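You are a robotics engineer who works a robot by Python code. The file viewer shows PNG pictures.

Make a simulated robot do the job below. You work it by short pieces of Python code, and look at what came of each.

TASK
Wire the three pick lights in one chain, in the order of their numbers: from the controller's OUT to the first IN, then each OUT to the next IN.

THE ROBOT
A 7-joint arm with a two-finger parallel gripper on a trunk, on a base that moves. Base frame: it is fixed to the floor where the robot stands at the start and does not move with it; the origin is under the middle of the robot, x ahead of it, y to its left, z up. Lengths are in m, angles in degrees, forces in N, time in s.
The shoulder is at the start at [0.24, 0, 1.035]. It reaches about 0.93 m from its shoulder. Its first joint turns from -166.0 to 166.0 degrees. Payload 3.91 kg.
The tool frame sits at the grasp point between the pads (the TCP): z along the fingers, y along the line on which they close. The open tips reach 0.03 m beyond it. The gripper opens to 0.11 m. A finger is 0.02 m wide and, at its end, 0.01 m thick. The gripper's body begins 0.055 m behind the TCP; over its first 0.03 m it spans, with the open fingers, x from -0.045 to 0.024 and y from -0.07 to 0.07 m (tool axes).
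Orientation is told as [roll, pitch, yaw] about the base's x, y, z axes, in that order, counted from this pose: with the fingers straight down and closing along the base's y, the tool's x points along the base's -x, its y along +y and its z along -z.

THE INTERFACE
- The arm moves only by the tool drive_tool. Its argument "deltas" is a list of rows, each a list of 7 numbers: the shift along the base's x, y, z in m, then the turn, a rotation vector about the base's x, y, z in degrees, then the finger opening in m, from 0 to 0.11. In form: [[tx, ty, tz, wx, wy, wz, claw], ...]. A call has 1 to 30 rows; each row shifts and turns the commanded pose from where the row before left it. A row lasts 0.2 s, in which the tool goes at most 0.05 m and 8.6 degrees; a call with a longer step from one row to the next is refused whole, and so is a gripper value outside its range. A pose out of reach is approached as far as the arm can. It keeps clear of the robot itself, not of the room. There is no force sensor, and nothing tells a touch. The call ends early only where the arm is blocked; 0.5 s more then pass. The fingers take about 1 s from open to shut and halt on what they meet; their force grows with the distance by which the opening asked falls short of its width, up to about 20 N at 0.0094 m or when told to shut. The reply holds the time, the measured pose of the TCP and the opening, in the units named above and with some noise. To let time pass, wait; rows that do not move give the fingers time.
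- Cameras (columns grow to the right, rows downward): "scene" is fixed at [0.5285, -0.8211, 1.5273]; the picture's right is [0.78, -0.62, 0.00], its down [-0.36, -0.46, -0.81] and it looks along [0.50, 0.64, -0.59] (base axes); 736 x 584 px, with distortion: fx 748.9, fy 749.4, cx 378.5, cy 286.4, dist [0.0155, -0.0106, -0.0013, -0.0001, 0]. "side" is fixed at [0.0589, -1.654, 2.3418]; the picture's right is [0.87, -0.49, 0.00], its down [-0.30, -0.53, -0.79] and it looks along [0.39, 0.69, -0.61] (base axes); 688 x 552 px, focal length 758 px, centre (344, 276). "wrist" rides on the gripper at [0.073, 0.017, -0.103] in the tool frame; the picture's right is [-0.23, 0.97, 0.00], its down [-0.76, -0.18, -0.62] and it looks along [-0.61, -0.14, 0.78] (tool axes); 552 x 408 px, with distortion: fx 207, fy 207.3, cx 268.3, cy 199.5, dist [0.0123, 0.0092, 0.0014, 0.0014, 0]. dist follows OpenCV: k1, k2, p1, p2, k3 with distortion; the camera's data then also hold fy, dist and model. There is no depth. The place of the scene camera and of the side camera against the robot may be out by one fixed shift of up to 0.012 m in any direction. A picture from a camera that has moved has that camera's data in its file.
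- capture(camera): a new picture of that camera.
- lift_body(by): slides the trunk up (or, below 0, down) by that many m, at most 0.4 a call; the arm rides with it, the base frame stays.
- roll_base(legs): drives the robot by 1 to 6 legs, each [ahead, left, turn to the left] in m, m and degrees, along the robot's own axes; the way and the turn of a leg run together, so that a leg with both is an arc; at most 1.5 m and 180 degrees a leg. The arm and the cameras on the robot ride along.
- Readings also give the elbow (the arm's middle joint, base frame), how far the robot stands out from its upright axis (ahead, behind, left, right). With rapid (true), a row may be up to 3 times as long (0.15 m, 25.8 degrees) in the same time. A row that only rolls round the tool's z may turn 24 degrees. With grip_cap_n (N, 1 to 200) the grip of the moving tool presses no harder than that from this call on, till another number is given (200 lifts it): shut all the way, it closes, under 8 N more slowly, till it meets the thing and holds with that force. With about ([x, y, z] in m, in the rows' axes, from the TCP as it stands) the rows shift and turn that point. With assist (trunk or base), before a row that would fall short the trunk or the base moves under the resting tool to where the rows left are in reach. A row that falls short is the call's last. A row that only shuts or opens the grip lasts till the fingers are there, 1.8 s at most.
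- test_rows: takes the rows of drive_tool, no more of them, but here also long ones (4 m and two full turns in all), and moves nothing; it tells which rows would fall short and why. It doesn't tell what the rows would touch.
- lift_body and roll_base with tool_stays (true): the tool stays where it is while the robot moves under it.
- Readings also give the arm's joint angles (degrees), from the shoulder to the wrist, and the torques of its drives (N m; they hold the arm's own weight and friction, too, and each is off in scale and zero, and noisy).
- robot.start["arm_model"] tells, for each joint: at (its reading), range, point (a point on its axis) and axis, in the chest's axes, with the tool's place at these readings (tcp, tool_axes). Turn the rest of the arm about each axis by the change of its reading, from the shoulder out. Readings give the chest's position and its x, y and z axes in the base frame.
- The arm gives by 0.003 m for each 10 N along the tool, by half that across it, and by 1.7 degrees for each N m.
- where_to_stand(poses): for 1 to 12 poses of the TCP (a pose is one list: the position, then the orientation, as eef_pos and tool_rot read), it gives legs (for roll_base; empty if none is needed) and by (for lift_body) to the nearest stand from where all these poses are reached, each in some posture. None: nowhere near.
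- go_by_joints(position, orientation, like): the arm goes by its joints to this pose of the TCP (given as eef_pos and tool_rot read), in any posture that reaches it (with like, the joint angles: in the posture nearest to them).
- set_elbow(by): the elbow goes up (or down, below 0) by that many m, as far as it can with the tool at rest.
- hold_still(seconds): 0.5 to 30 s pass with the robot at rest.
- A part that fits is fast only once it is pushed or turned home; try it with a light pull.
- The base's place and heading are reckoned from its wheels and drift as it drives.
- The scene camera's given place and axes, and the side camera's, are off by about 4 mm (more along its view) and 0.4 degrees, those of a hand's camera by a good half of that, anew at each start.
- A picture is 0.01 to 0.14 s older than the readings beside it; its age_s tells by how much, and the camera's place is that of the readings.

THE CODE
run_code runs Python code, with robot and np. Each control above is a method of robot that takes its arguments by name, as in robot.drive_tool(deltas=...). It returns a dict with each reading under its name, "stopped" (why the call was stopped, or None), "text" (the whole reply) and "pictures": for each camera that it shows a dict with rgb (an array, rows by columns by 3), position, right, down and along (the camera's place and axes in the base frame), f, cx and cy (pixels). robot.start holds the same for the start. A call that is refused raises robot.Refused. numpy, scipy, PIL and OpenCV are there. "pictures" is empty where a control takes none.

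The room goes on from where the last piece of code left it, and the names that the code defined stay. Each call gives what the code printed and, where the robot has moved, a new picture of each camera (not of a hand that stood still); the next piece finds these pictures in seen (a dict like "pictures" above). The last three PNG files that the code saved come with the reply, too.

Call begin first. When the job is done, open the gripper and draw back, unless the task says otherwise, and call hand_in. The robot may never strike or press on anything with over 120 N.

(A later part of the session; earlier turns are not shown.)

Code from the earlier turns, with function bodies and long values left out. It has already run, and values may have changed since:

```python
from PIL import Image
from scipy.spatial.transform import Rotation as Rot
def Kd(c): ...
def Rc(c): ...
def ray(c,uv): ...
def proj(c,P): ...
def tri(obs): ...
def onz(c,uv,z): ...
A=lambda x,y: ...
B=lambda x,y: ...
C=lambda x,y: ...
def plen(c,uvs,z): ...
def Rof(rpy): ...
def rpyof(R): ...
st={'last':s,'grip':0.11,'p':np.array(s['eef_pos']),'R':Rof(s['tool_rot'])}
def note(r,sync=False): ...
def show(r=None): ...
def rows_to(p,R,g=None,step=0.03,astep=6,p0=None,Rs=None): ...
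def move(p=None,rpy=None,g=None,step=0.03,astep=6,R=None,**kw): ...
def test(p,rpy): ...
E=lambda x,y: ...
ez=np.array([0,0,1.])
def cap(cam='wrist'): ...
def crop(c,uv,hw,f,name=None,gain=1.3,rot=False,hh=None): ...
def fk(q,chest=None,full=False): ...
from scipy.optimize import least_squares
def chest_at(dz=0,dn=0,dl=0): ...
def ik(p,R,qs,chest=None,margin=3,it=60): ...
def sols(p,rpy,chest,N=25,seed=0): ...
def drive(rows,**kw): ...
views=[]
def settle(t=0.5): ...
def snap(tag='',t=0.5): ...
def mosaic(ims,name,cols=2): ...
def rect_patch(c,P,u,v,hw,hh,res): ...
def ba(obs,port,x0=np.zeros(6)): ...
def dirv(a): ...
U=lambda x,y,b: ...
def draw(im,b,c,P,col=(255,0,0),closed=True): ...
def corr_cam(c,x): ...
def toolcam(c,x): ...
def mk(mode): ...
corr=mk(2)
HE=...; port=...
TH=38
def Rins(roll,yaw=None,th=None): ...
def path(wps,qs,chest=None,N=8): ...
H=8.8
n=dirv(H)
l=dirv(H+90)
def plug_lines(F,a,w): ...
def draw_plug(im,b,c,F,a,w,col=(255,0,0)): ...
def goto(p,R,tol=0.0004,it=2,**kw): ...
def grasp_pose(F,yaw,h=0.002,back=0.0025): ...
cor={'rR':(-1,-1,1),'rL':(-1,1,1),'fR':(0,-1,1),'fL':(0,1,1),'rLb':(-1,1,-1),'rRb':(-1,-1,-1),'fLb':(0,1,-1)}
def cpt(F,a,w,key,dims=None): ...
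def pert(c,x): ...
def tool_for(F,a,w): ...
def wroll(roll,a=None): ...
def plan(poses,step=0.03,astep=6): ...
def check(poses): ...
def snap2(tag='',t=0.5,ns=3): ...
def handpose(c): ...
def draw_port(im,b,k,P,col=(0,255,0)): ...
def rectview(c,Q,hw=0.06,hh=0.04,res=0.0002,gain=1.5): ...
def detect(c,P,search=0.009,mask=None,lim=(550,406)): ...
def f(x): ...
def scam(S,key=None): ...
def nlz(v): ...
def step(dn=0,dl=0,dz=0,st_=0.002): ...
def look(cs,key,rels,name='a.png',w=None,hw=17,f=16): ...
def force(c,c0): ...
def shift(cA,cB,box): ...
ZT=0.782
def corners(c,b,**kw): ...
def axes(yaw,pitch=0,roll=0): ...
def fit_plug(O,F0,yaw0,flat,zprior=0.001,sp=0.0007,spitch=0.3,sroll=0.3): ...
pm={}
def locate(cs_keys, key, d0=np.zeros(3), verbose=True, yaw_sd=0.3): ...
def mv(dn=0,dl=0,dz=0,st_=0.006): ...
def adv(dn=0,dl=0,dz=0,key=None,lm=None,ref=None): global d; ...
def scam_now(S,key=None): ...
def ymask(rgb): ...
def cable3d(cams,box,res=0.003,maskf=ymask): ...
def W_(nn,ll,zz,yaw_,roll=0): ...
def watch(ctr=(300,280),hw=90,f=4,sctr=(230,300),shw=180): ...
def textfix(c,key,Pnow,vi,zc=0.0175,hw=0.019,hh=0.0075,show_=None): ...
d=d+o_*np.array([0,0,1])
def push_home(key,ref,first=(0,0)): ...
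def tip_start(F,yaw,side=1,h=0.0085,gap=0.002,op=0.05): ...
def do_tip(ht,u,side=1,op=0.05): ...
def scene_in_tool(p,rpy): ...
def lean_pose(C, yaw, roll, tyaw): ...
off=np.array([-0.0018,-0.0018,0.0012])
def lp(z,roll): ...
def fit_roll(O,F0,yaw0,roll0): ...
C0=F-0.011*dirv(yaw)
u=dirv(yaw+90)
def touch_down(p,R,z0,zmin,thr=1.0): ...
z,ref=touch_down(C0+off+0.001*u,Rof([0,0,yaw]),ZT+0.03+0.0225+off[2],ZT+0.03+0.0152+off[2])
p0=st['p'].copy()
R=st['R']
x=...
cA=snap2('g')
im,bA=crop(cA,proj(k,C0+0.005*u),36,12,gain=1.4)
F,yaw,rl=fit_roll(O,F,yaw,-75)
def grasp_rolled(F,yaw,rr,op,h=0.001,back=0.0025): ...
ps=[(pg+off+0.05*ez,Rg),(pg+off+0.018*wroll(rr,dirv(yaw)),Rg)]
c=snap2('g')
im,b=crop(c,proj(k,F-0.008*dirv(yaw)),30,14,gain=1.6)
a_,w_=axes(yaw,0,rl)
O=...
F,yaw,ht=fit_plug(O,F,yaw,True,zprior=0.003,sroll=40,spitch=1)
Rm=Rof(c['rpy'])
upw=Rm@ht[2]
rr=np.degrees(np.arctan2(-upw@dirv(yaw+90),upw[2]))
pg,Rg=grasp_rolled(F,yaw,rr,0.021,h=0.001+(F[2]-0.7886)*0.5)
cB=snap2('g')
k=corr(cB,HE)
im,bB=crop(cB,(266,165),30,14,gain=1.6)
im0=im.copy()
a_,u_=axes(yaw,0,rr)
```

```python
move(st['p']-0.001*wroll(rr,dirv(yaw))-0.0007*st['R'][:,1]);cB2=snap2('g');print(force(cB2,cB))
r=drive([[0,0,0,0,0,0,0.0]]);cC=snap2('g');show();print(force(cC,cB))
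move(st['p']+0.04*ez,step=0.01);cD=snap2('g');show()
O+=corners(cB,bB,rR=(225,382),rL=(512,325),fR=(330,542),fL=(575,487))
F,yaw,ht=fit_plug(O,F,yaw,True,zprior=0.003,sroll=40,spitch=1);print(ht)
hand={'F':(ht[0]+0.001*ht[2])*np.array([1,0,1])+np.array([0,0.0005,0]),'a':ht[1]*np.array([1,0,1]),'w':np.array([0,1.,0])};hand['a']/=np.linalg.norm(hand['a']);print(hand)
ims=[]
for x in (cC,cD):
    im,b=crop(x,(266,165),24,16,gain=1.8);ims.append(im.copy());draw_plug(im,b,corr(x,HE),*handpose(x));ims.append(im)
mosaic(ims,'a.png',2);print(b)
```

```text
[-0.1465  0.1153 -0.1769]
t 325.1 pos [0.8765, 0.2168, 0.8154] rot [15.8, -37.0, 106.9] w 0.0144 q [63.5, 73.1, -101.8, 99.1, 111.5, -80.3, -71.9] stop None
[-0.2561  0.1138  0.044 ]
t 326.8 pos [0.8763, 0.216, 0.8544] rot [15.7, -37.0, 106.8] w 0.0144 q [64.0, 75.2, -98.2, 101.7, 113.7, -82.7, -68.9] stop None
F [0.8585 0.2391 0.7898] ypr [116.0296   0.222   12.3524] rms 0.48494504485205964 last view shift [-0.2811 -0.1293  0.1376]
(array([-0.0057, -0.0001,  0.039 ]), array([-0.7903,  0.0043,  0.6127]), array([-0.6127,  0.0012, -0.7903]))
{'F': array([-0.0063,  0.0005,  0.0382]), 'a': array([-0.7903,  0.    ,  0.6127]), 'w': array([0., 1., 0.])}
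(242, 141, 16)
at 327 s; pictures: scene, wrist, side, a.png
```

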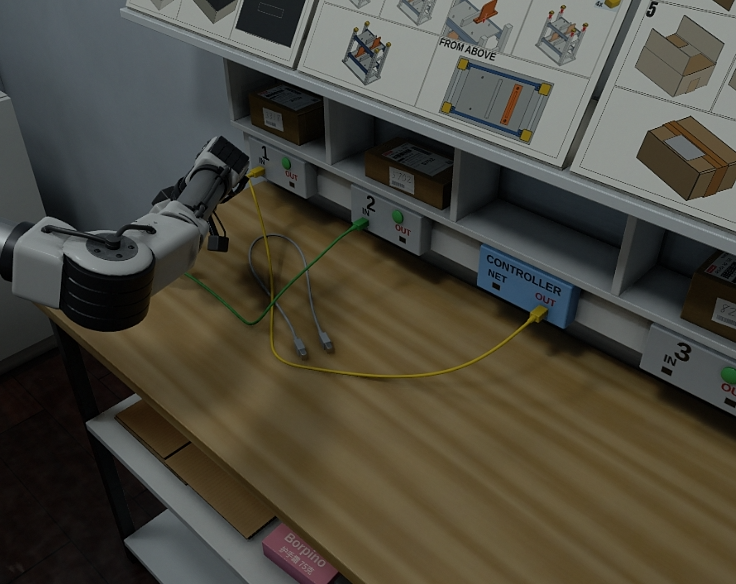

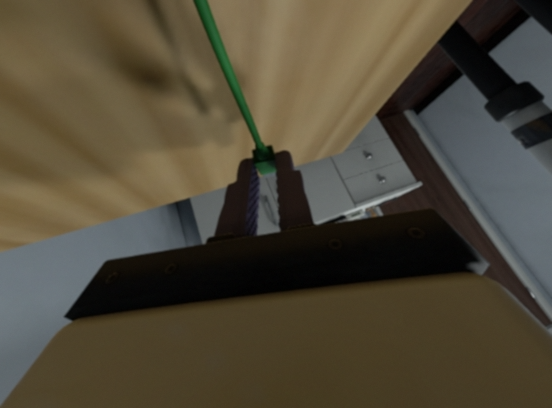

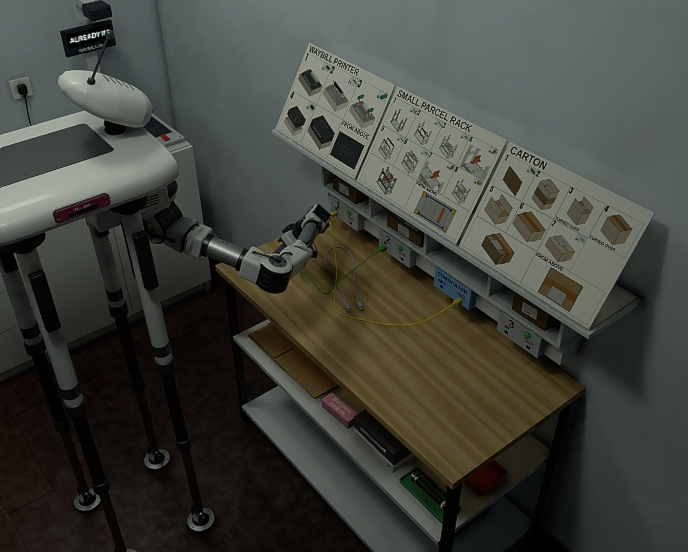

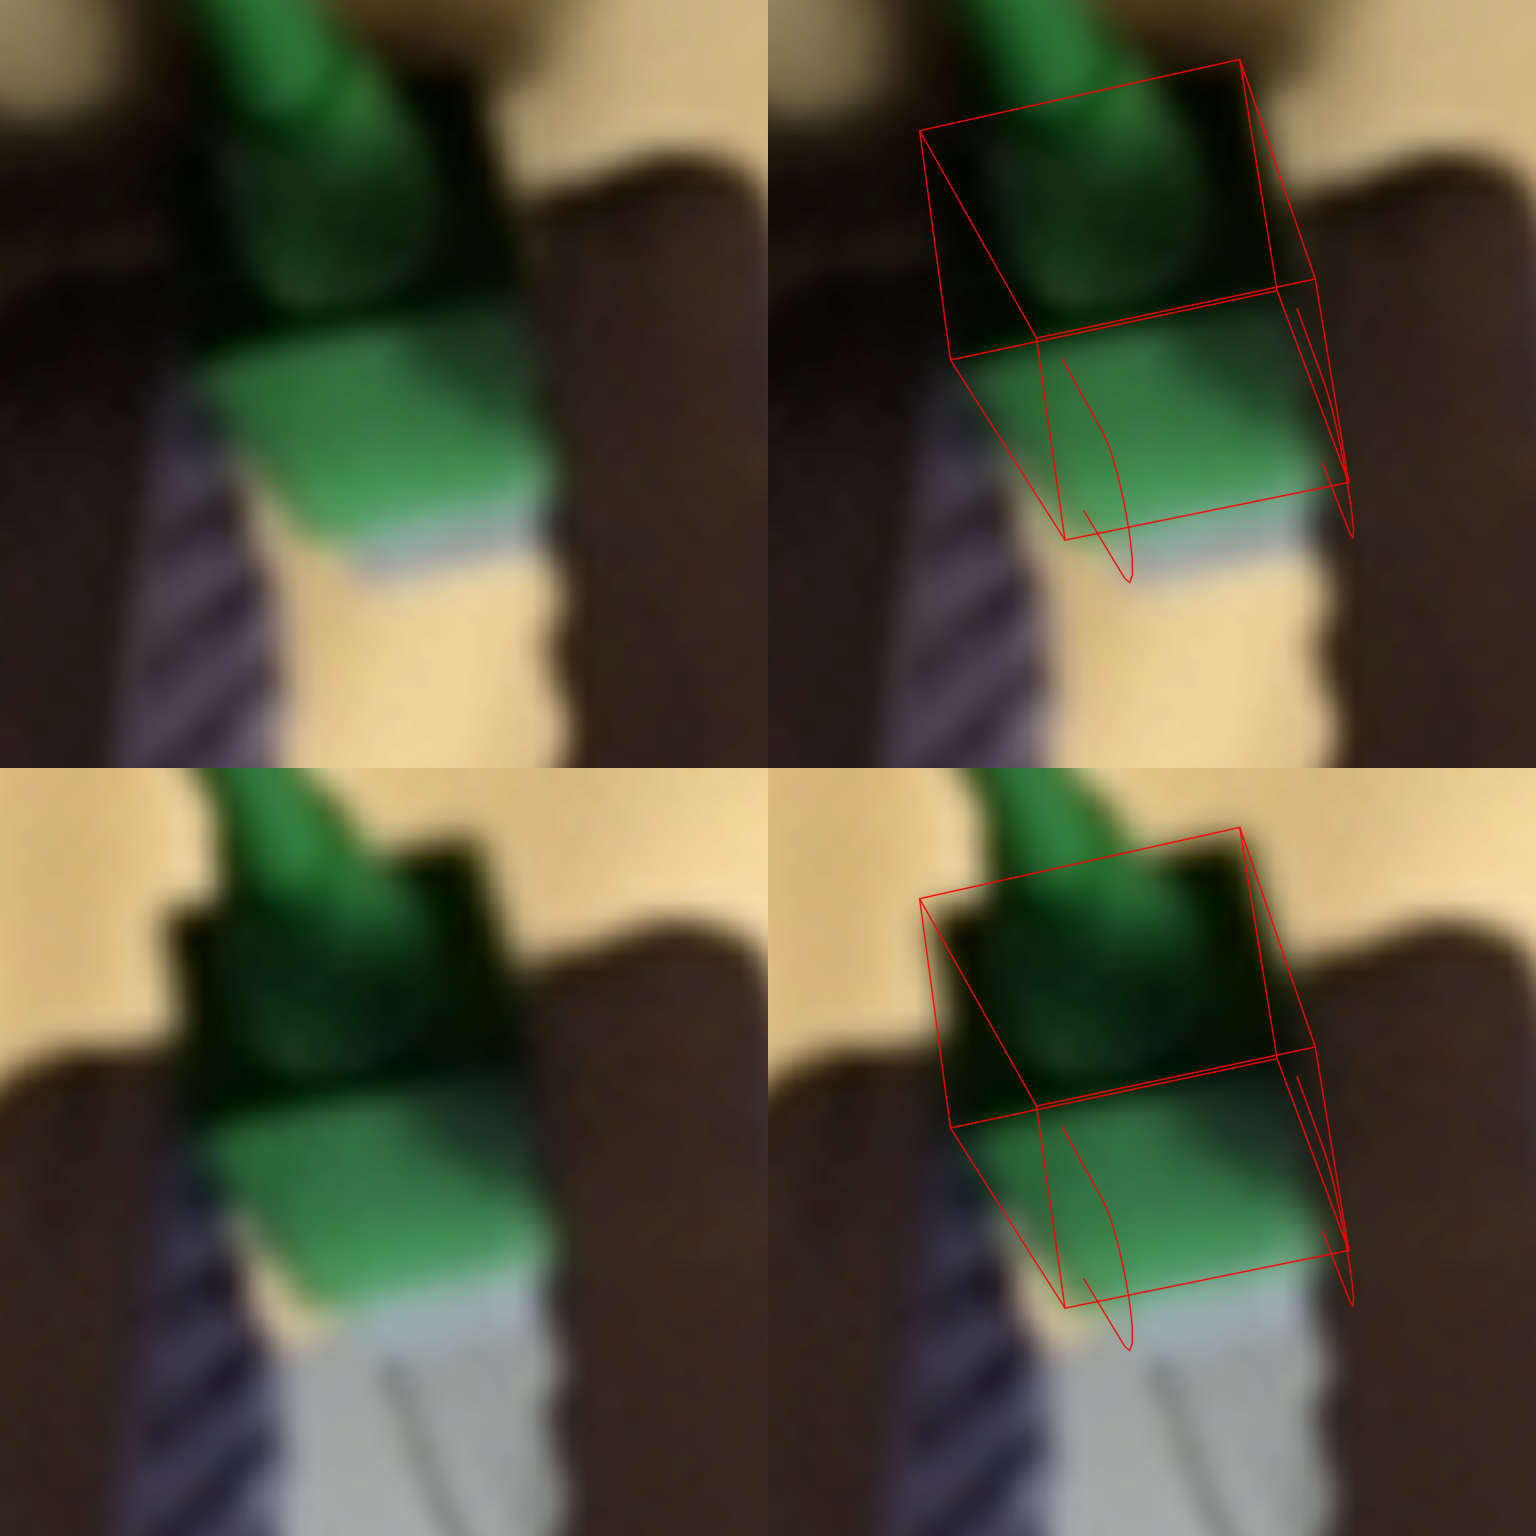

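```python
hand['F']=hand['F']+0.0002*ht[2]*np.array([1,0,1])
def Wf(nn,ll,zz,yaw_): return tool_for(nn*n+ll*l+zz*ez,dirv(yaw_),dirv(yaw_+90))
ps=[Wf(0.92,0.08,0.88,85),Wf(0.98,0.05,0.90,45),Wf(1.04,0.025,0.90,H)];print(check(ps));drive(plan(ps,step=0.012,astep=4));cU=snap2('g');show();ims=watch()
p,R=tool_for(pm['1out']+d-0.04*n+0.011*l-0.016*ez,n,l);move(p+off,R=R,step=0.012);c=snap2('ins');show()
k=corr(c,HE);im,b=crop(c,(300,190),90,4,gain=1.6);draw_plug(im,b,k,*handpose(c));draw_port(im,b,k,pm['1out']+d)
ims+=[im,watch()[1]];mosaic(ims,'a.png')
```

```text
every row is in reach
t 333.4 pos [0.9979, 0.1798, 0.9254] rot [0.0, -37.8, 9.1] w 0.0144 q [68.5, 78.6, -93.8, 123.3, 46.9, -71.5, 58.4] stop None
t 335.6 pos [1.0543, 0.1866, 0.9028] rot [0.0, -37.8, 9.2] w 0.0144 q [62.1, 77.6, -94.3, 111.2, 46.9, -66.6, 54.9] stop None
at 336 s; pictures: scene, wrist, side, a.png
```

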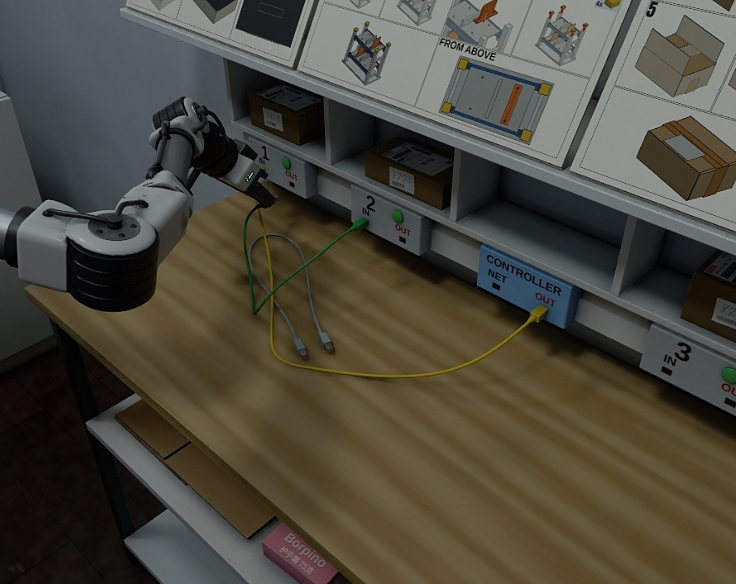

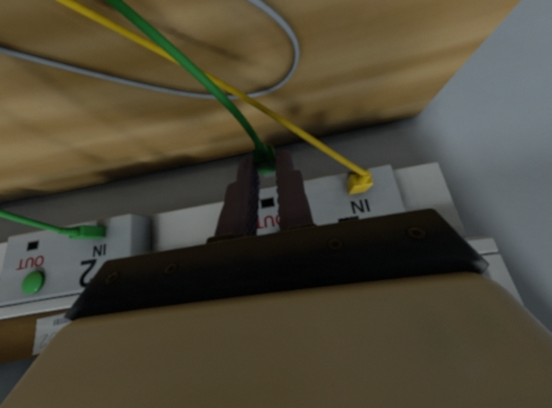

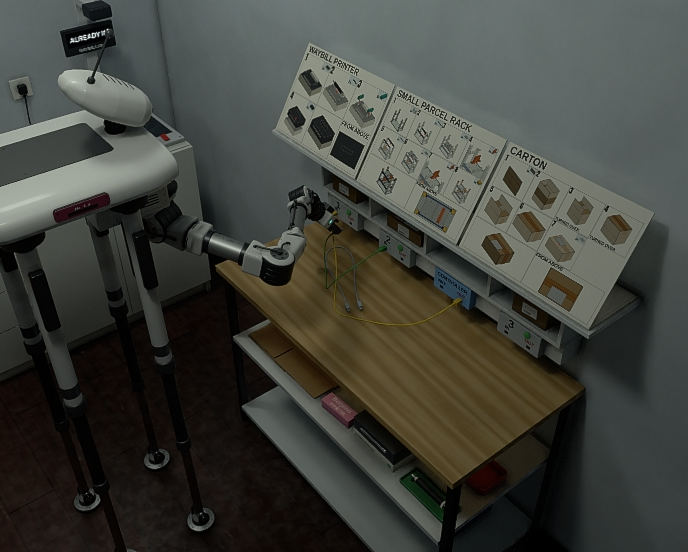

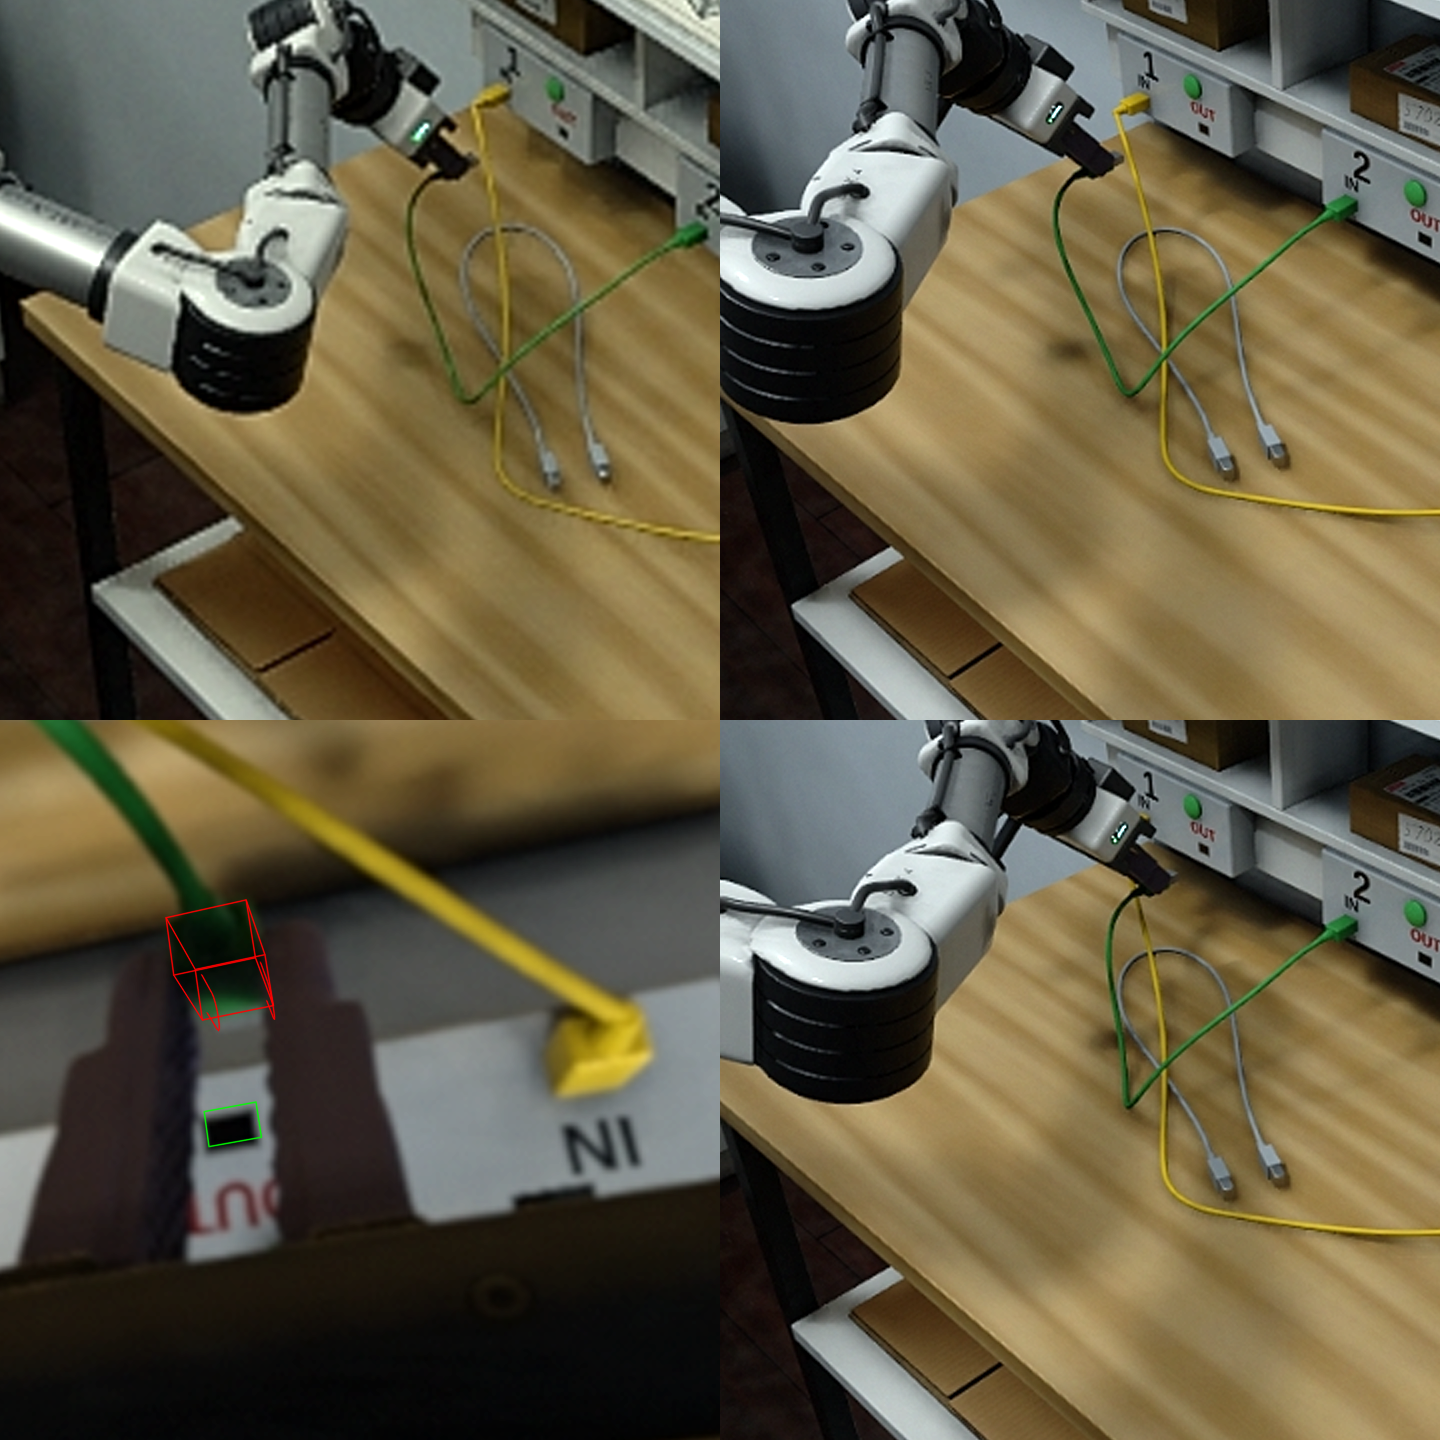

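```python
d,rel=locate([(cU,['2out']),(c,['1out','2out'])],'1out',d,yaw_sd=0.1)
def textrel(c,key,tkey,vis,**kw):
    out=[]
    for vi in vis:
        o_,cc=textfix(c,tkey,pm[tkey]+d,vi,**kw);out.append(np.r_[nlz(handpose(c)[0]-pm[key]-d-o_)*1e3,cc])
    return np.mean(out,axis=0)
tk=dict(zc=0.0175,hw=0.011,hh=0.007)
print('text',textrel(c,'1out','1in',(13,14),**tk))
mv(-19-rel[0],-rel[1],-rel[2]);c=snap2('ins');show()
print('text',textrel(c,'1out','1in',(13,14),**tk),'meas',nlz(handpose(c)[0]-pm['1out']-d)*1e3)
k=corr(c,HE);im,b=crop(c,(270,170),30,14,gain=1.8);draw_plug(im,b,k,*handpose(c));draw_port(im,b,k,pm['1out']+d)
ks=scam(c['S'],'1out');im2,bs=crop(c['S'],proj(ks,port['1out']-0.012*n),21,20,gain=1.8);draw_plug(im2,bs,ks,port['1out']-0.019*n,n,l)
mosaic([im,im2],'a.png');print(proj(k,pm['2out']+d))
```

```text
det 0 2out [ 0.36 -2.52  6.01  4.15] 0.022
  det 1 1out [ 0.74 -1.71  5.86  3.85] 0.239
  det 1 2out [ 0.45 -1.45  6.24  4.22] 0.02
shift [-0.96   -9.7094  1.0561] yaw -0.0023256591898852693 rms 0.29126483457237656 plug rel [-40.4414  10.5102 -18.234 ]
text [-40.4787  10.5855 -17.9314   0.964 ]
t 337.7 pos [1.0754, 0.1801, 0.9232] rot [0.0, -37.8, 9.2] w 0.0144 q [60.7, 79.0, -91.7, 107.4, 50.4, -66.2, 51.5] stop None
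text [-20.6215  -0.3918   0.8916   0.9473] meas [-20.6215   0.8668   2.0188]
[ 17.8083 223.4025]
at 338 s; pictures: scene, wrist, side, a.png
```

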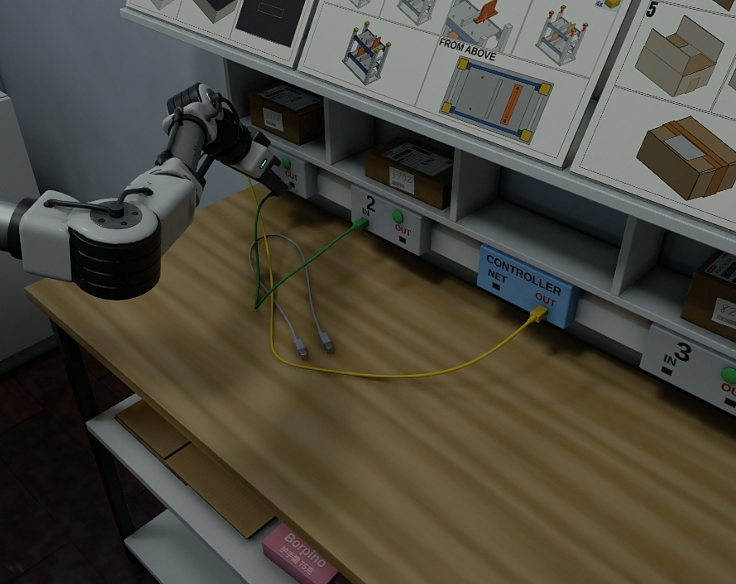

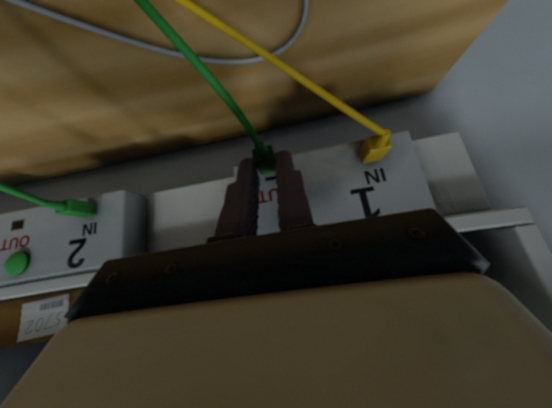

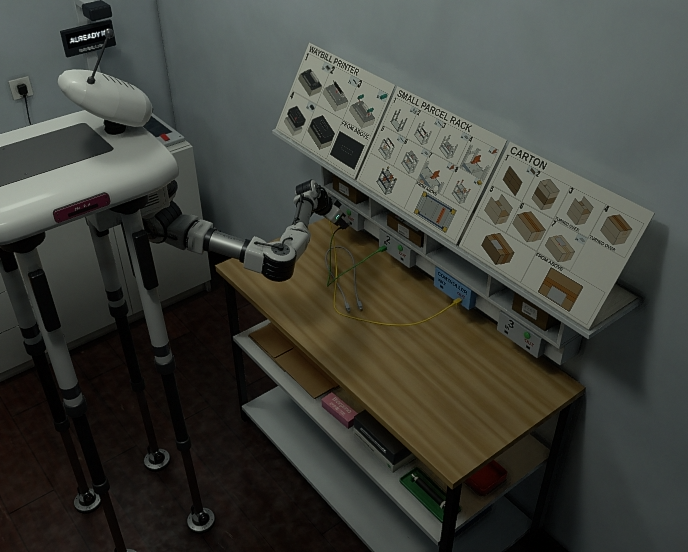

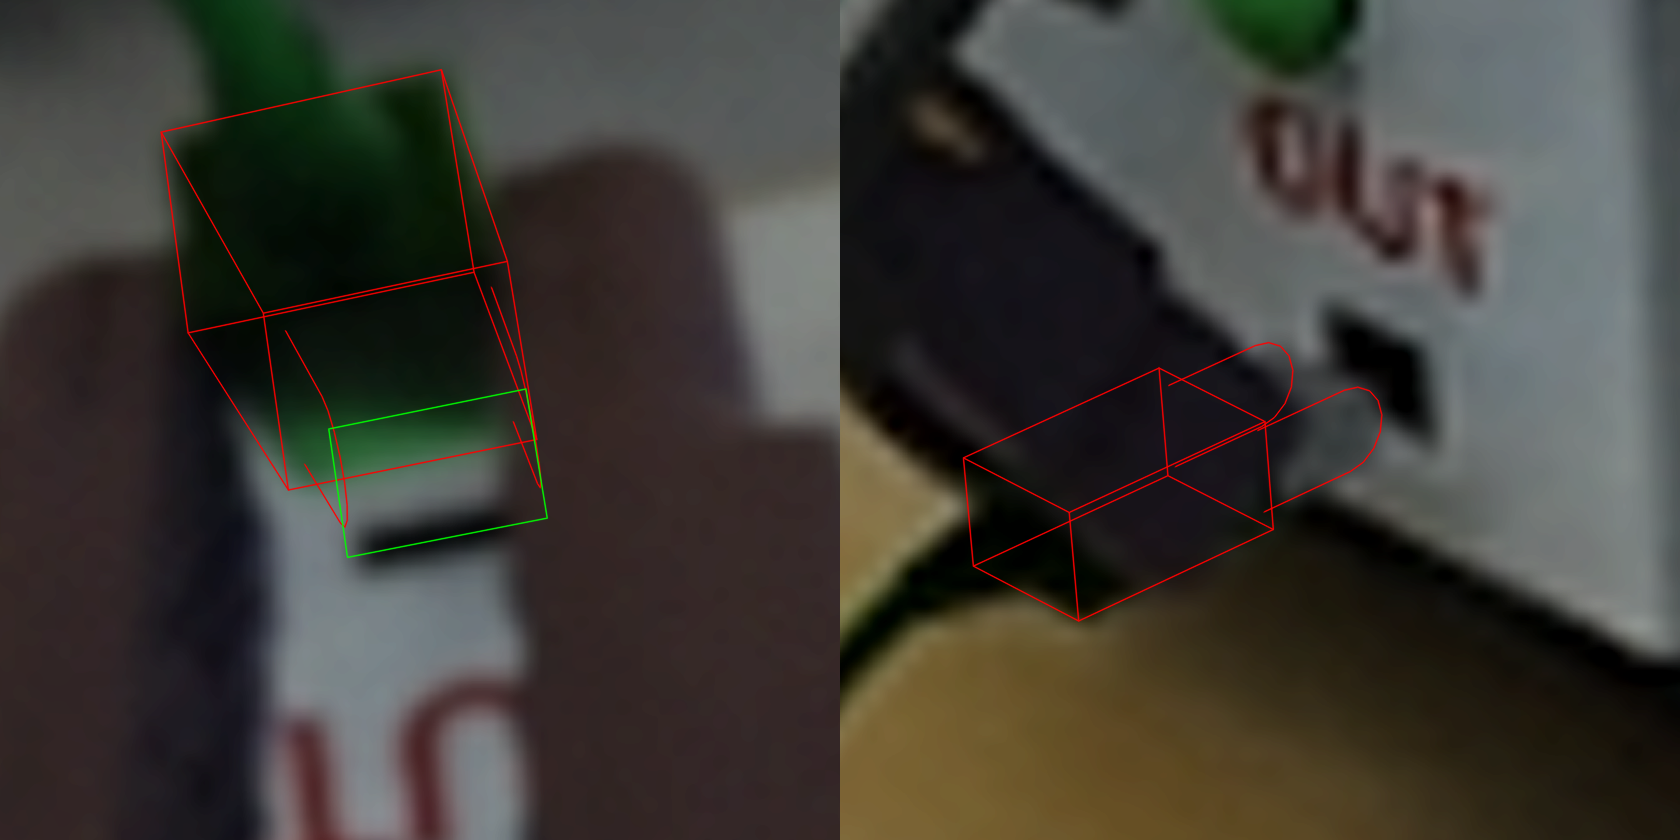

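```python
def joint_rel(c,key,ports_,texts):
    k=corr(c,HE);obs_=[]
    for kk_ in ports_: obs_.append((pm[kk_],detect(k,pm[kk_]+d,0.004)['uv']))
    for tkey,vis,kw in texts:
        o_=np.mean([textfix(c,tkey,pm[tkey]+d,vi,**kw)[0] for vi in vis],axis=0);P_=pm[tkey]+kw.get('zc',0.0175)*ez
        obs_.append((P_,proj(k,P_+d+o_)))
    def f(x):
        kk=pert(c,np.r_[x[:3],x[3:6]]);res=[]
        for P_,u in obs_: res+=list((proj(kk,P_+d)-u)/0.25)
        return res+list(x[:3]/0.002)+list(x[3:6]/np.radians(0.15))
    o=least_squares(f,np.zeros(6),x_scale=1e-3);x=o.x
    Fh=handpose(c)[0];Fh=c['eef']+x[:3]+Rot.from_rotvec(x[3:]).apply(Fh-c['eef']);return nlz(Fh-pm[key]-d)*1e3
print(joint_rel(c,'1out',['2out'],[('1in',(13,14),tk)]))
c1in=[v for v in views if v['tag']=='ins' and abs(v['eef'][0]-1.0639)<0.0002 and abs(v['eef'][1]-0.2598)<0.0002][0]
mosaic([crop(c1in,(270,174),14,30,gain=1.8)[0],crop(c,(270,174),14,30,gain=2.4)[0]],'a.png')
```

```text
[-19.7852  -0.073    0.6697]
at 338 s; pictures: a.png
```

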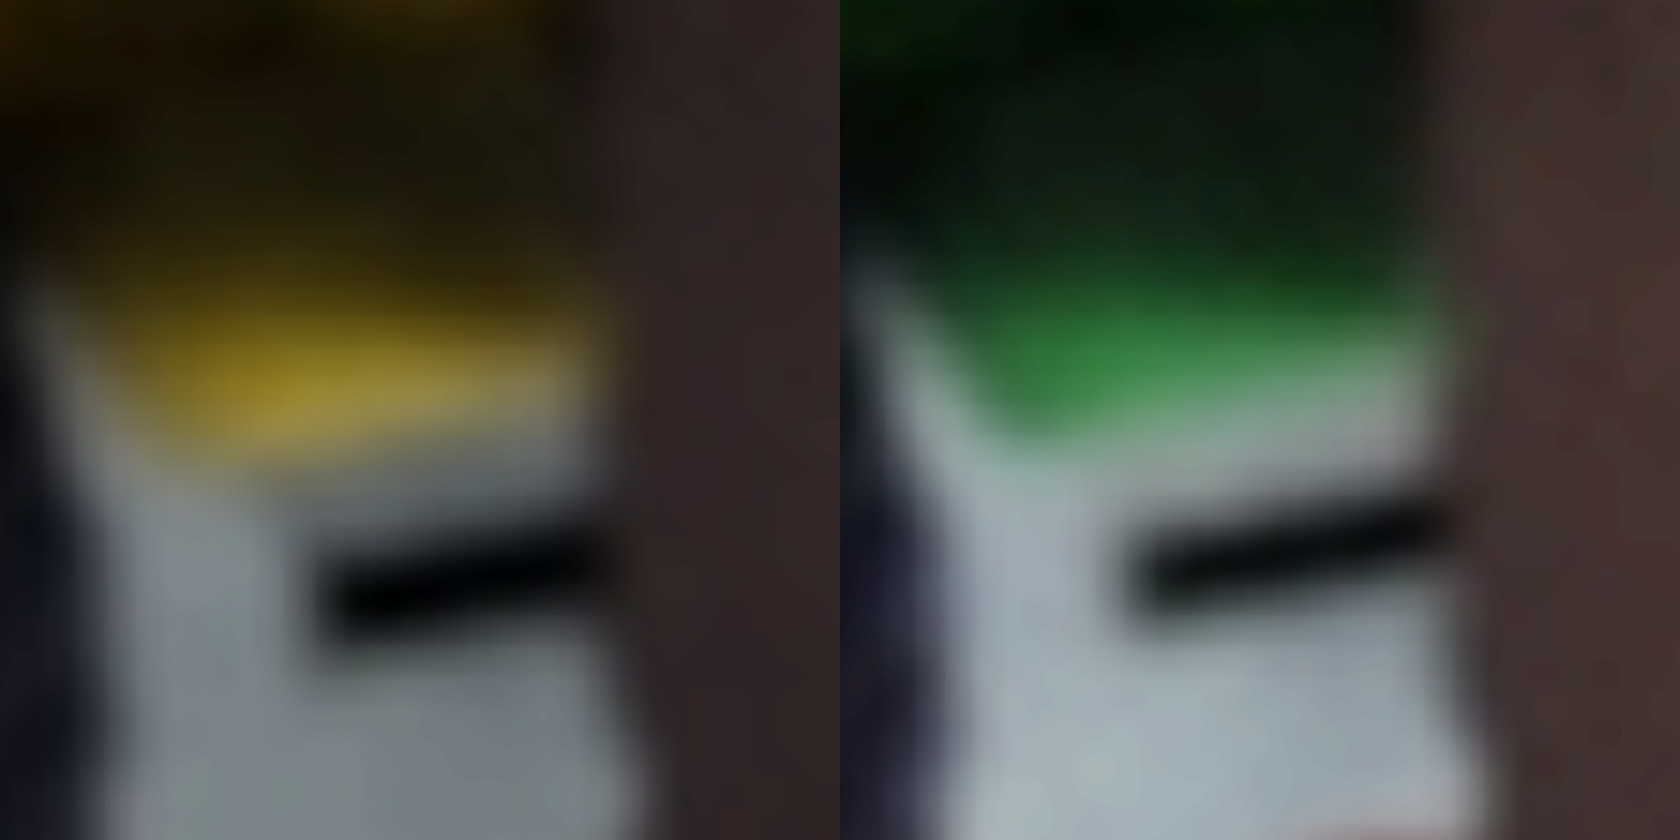

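```python
ref=adv(3,-0.2,-0.4,key='1out')
cs=[ref]
for i in range(4):
    x=adv(2,key='1out',ref=ref);cs.append(x);print('      text',textrel(x,'1out','1in',(13,14),**tk))
    if x['F'][0]>5: break
look(cs[-3:],'1out',[(-12,0,0),(-10,0,0),(-8,0,0)])
```

```text
step 3 -0.2 -0.4 F [0. 0. 0.] w 0.0144 | meas rel [-16.0662   0.8206  -0.3812]
step 2 0 0 F [ 0.1 -0.1  0.1] w 0.0144 | meas rel [-13.9921   0.5489   0.6188]
      text [-13.9921   0.0473   0.3466   0.9372]
step 2 0 0 F [ 1.3  0.2 -0.5] w 0.0144 | meas rel [-11.398    0.9074  -0.1812]
      text [-11.398    0.8815   0.3371   0.9319]
step 2 0 0 F [ 2.9  0.4 -1.9] w 0.0144 | meas rel [-11.8239   0.7709   0.5188]
      text [-11.8239   0.1003   0.7086   0.9294]
step 2 0 0 F [ 3.2  0.1 -1.8] w 0.0144 | meas rel [-9.938   1.1873  2.4188]
      text [-9.938  -0.1575  0.9088  0.9252]
at 343 s; pictures: scene, wrist, side, a.png
```

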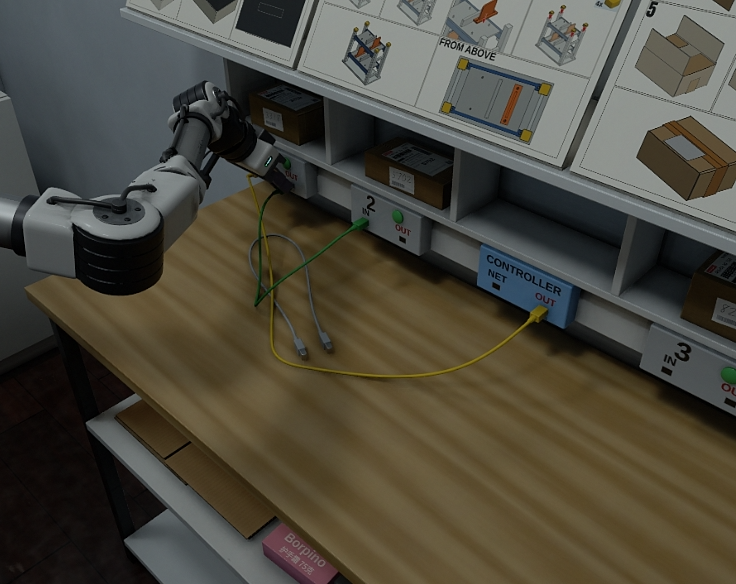

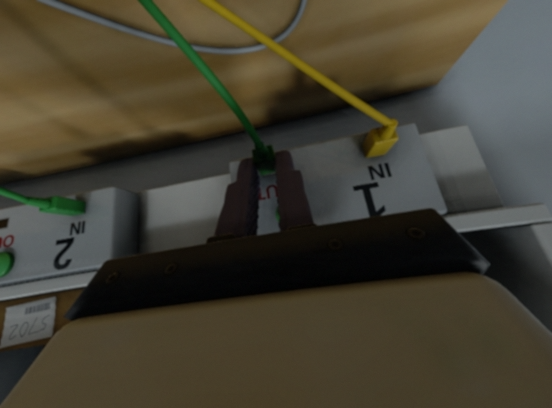

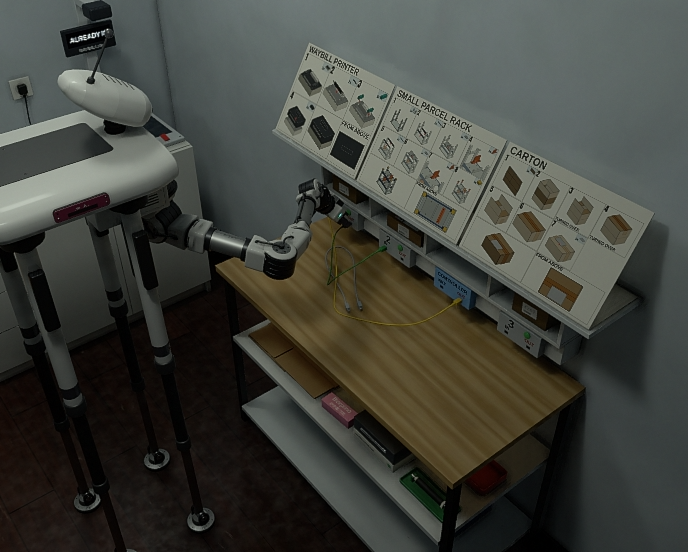

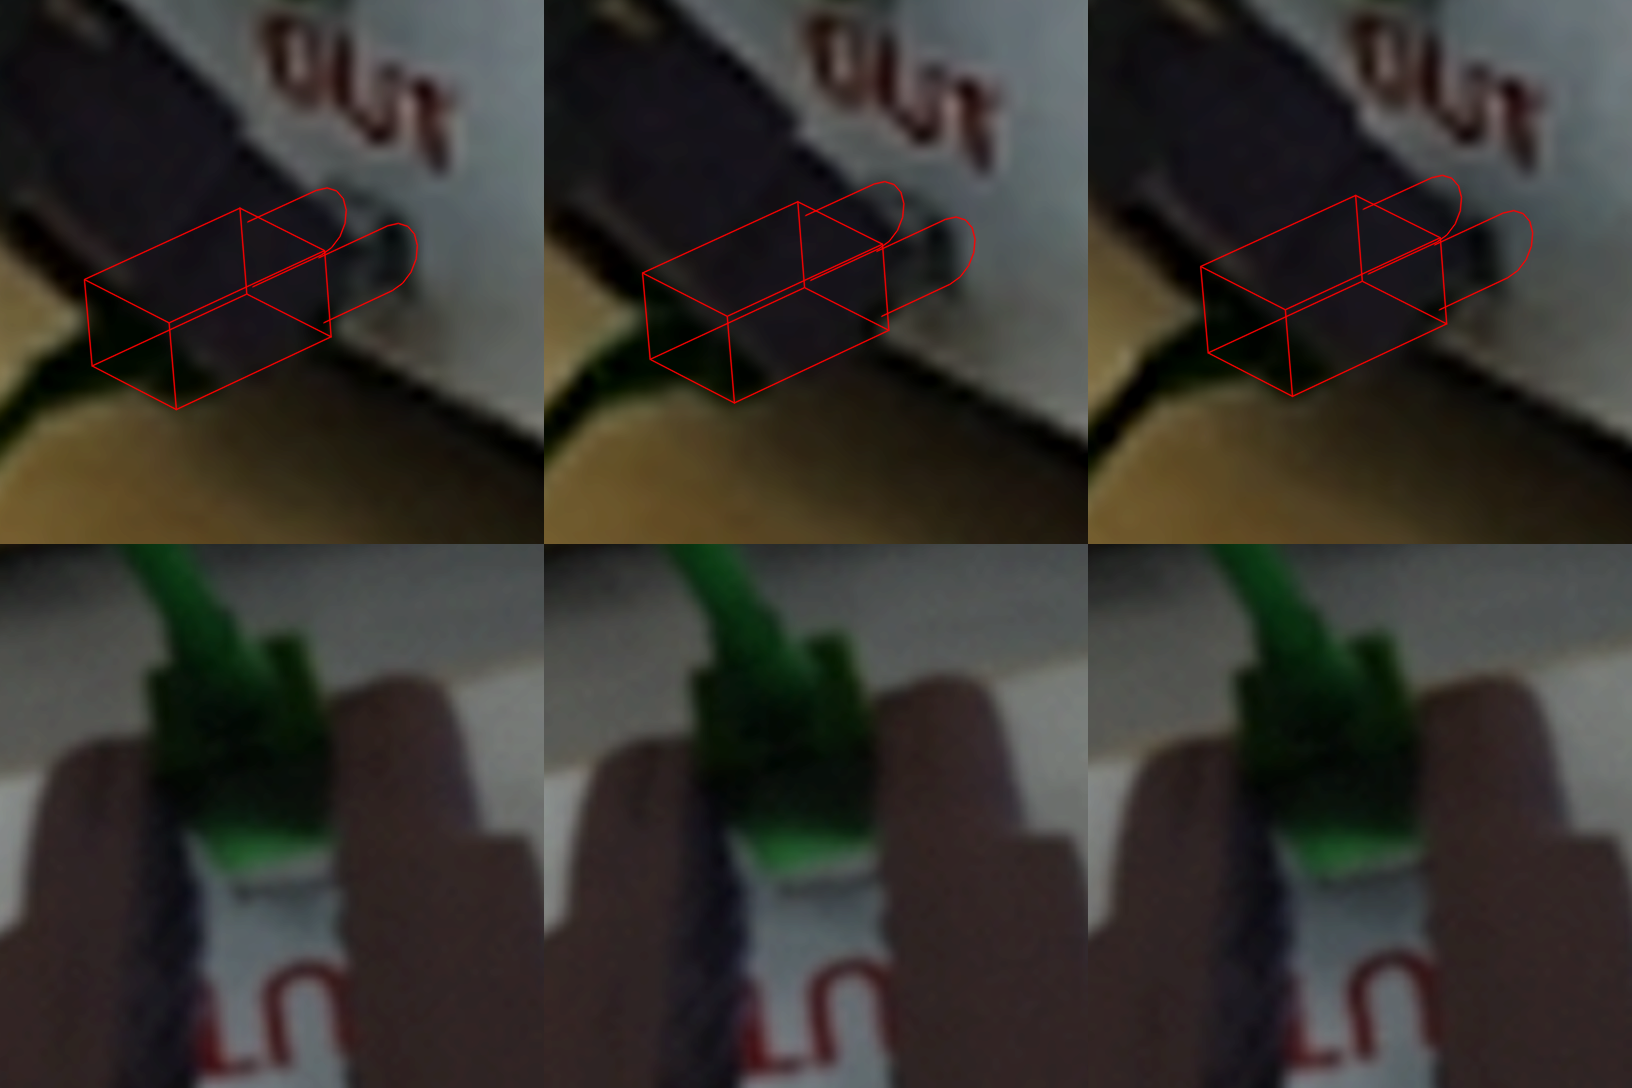

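```python
cs=push_home('1out',ref,(0,0.7))
look(cs[-3:],'1out',[(0,0,0)]*3)
```

```text
step 2 0 0.7 F [ 4.5  0.4 -0.3] w 0.0144 | meas rel [-7.6035  1.0511  0.621 ]
step 2 0 0 F [ 6.6  0.9 -0.1] w 0.0144 | meas rel [-6.7519  0.7821  2.4728]
step 2 0 0 F [8.6 0.4 0.5] w 0.0144 | meas rel [-6.3675  0.1784  1.6734]
step 2 0 0 F [8.  0.2 0. ] w 0.0144 | meas rel [-4.824   0.3442  0.1734]
step 2 0 0 F [ 7.9 -0.3  0. ] w 0.0144 | meas rel [-2.0417  0.0147  1.0734]
step 2 0 0 F [11.5 -0.3  0.3] w 0.0144 | meas rel [-1.8214  0.0182  1.1755]
step 2 0 0 F [15.1 -0.3  0.3] w 0.0144 | meas rel [-2.3938  0.4895  0.6292]
at 350 s; pictures: scene, wrist, side, a.png
```

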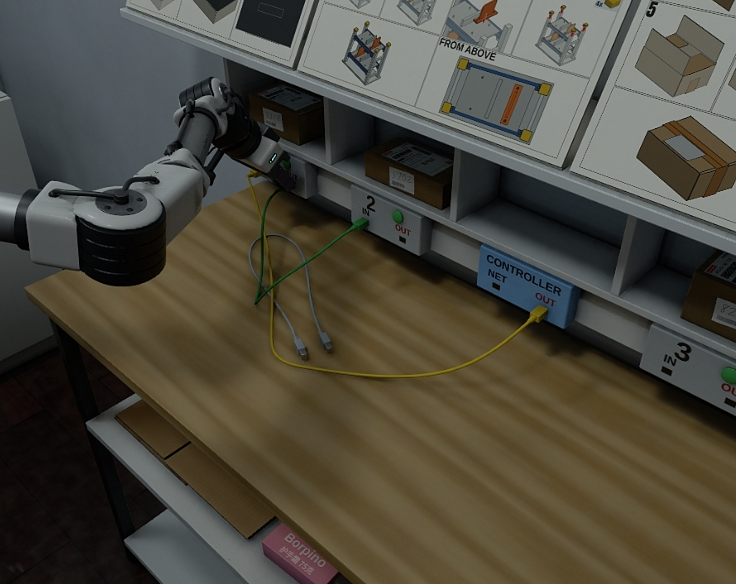

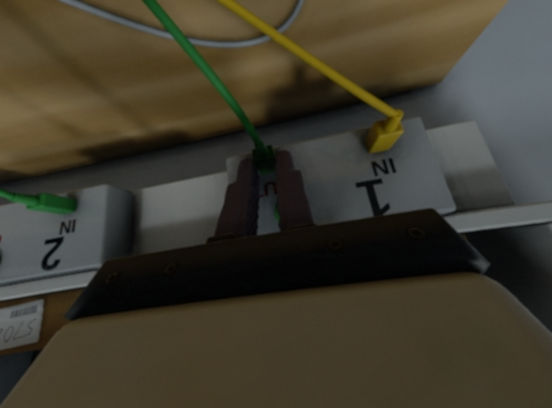

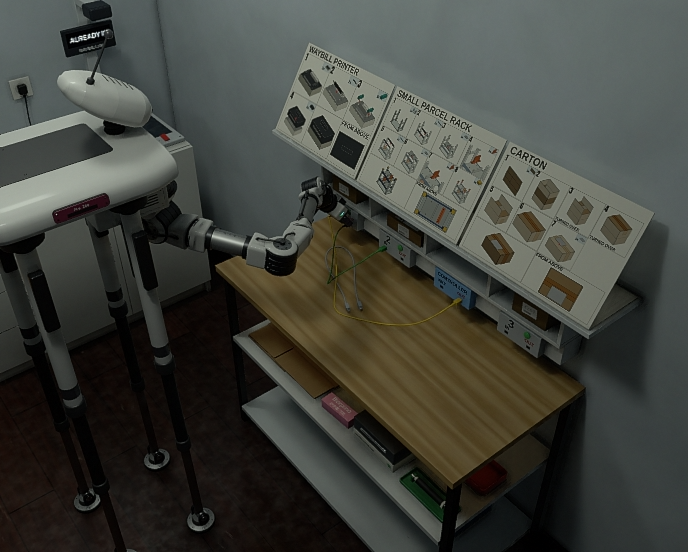

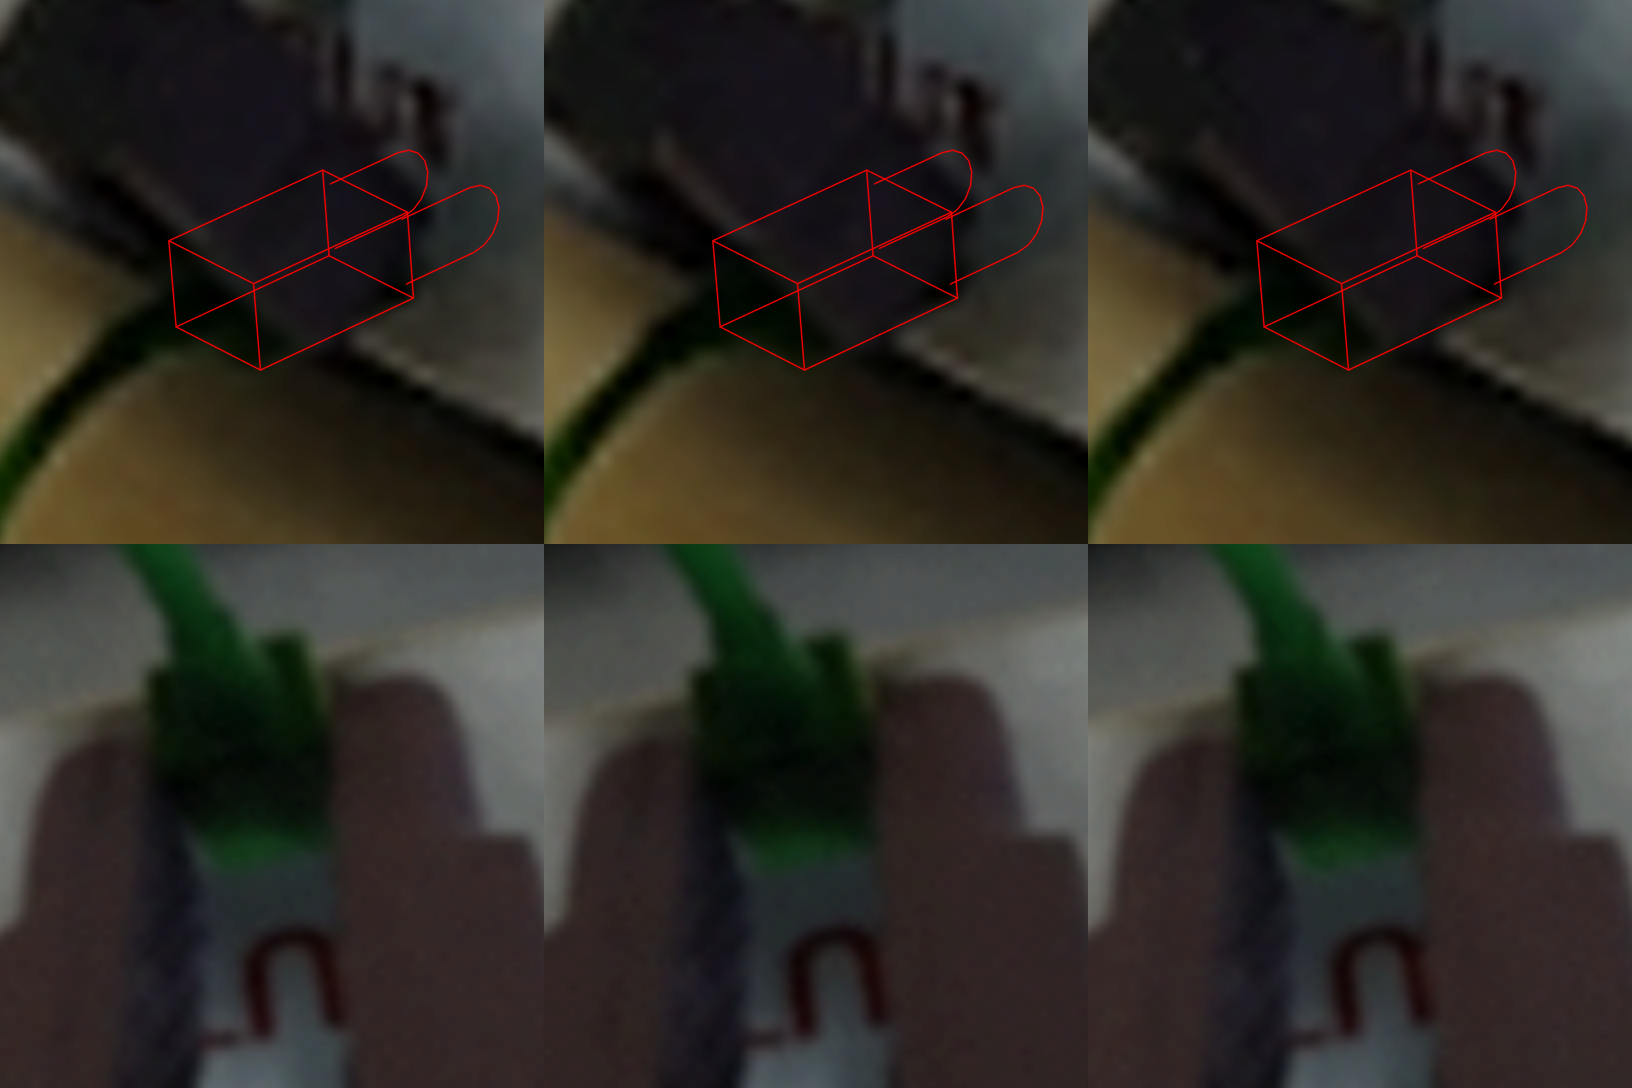

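```python
x=adv(-6.5,key='1out',ref=ref);x=adv(-2.2,key='1out',ref=ref)
x=adv(1.8,key='1out',ref=ref)
drive([[0,0,0,0,0,0,0.028]]);settle(0.5)
zt=st['R'][:,2].copy()
move(st['p']-0.05*zt,step=0.01);c=snap2('rel');show()
move(st['p']-0.1*n+0.04*ez+0.08*l,step=0.02);c2_=snap2('rel',ns=6);show()
ims=[]
for key in ('1out','1in','2in','cout'):
    ks=scam(c2_['S'],key);im2,bs=crop(c2_['S'],proj(ks,port[key]-0.012*n),15,16,gain=2.0);ims.append(im2.copy());draw_plug(im2,bs,ks,port[key],n,l);ims.append(im2)
mosaic(ims,'a.png',4);Image.fromarray(c['rgb']).save('b.png')
```

```text
step -6.5 0 0 F [ 3.3 -0.  -0.2] w 0.0144 | meas rel [-2.3284  0.5848  0.6191]
step -2.2 0 0 F [-2.5  0.6 -0.5] w 0.0144 | meas rel [-1.3318 -0.0788  1.0182]
step 1.8 0 0 F [1.1 1.  0.4] w 0.0144 | meas rel [-1.3522 -0.1782  1.068 ]
t 356.7 pos [1.0645, 0.1788, 0.9615] rot [-0.1, -37.7, 9.0] w 0.0279 q [61.7, 81.9, -88.7, 110.6, 53.9, -69.4, 52.1] stop None
t 359.0 pos [0.953, 0.2415, 1.0018] rot [0.0, -37.5, 9.0] w 0.0279 q [60.7, 84.9, -85.2, 130.7, 54.2, -83.1, 68.9] stop None
at 359 s; pictures: scene, wrist, side, a.png, b.png
```

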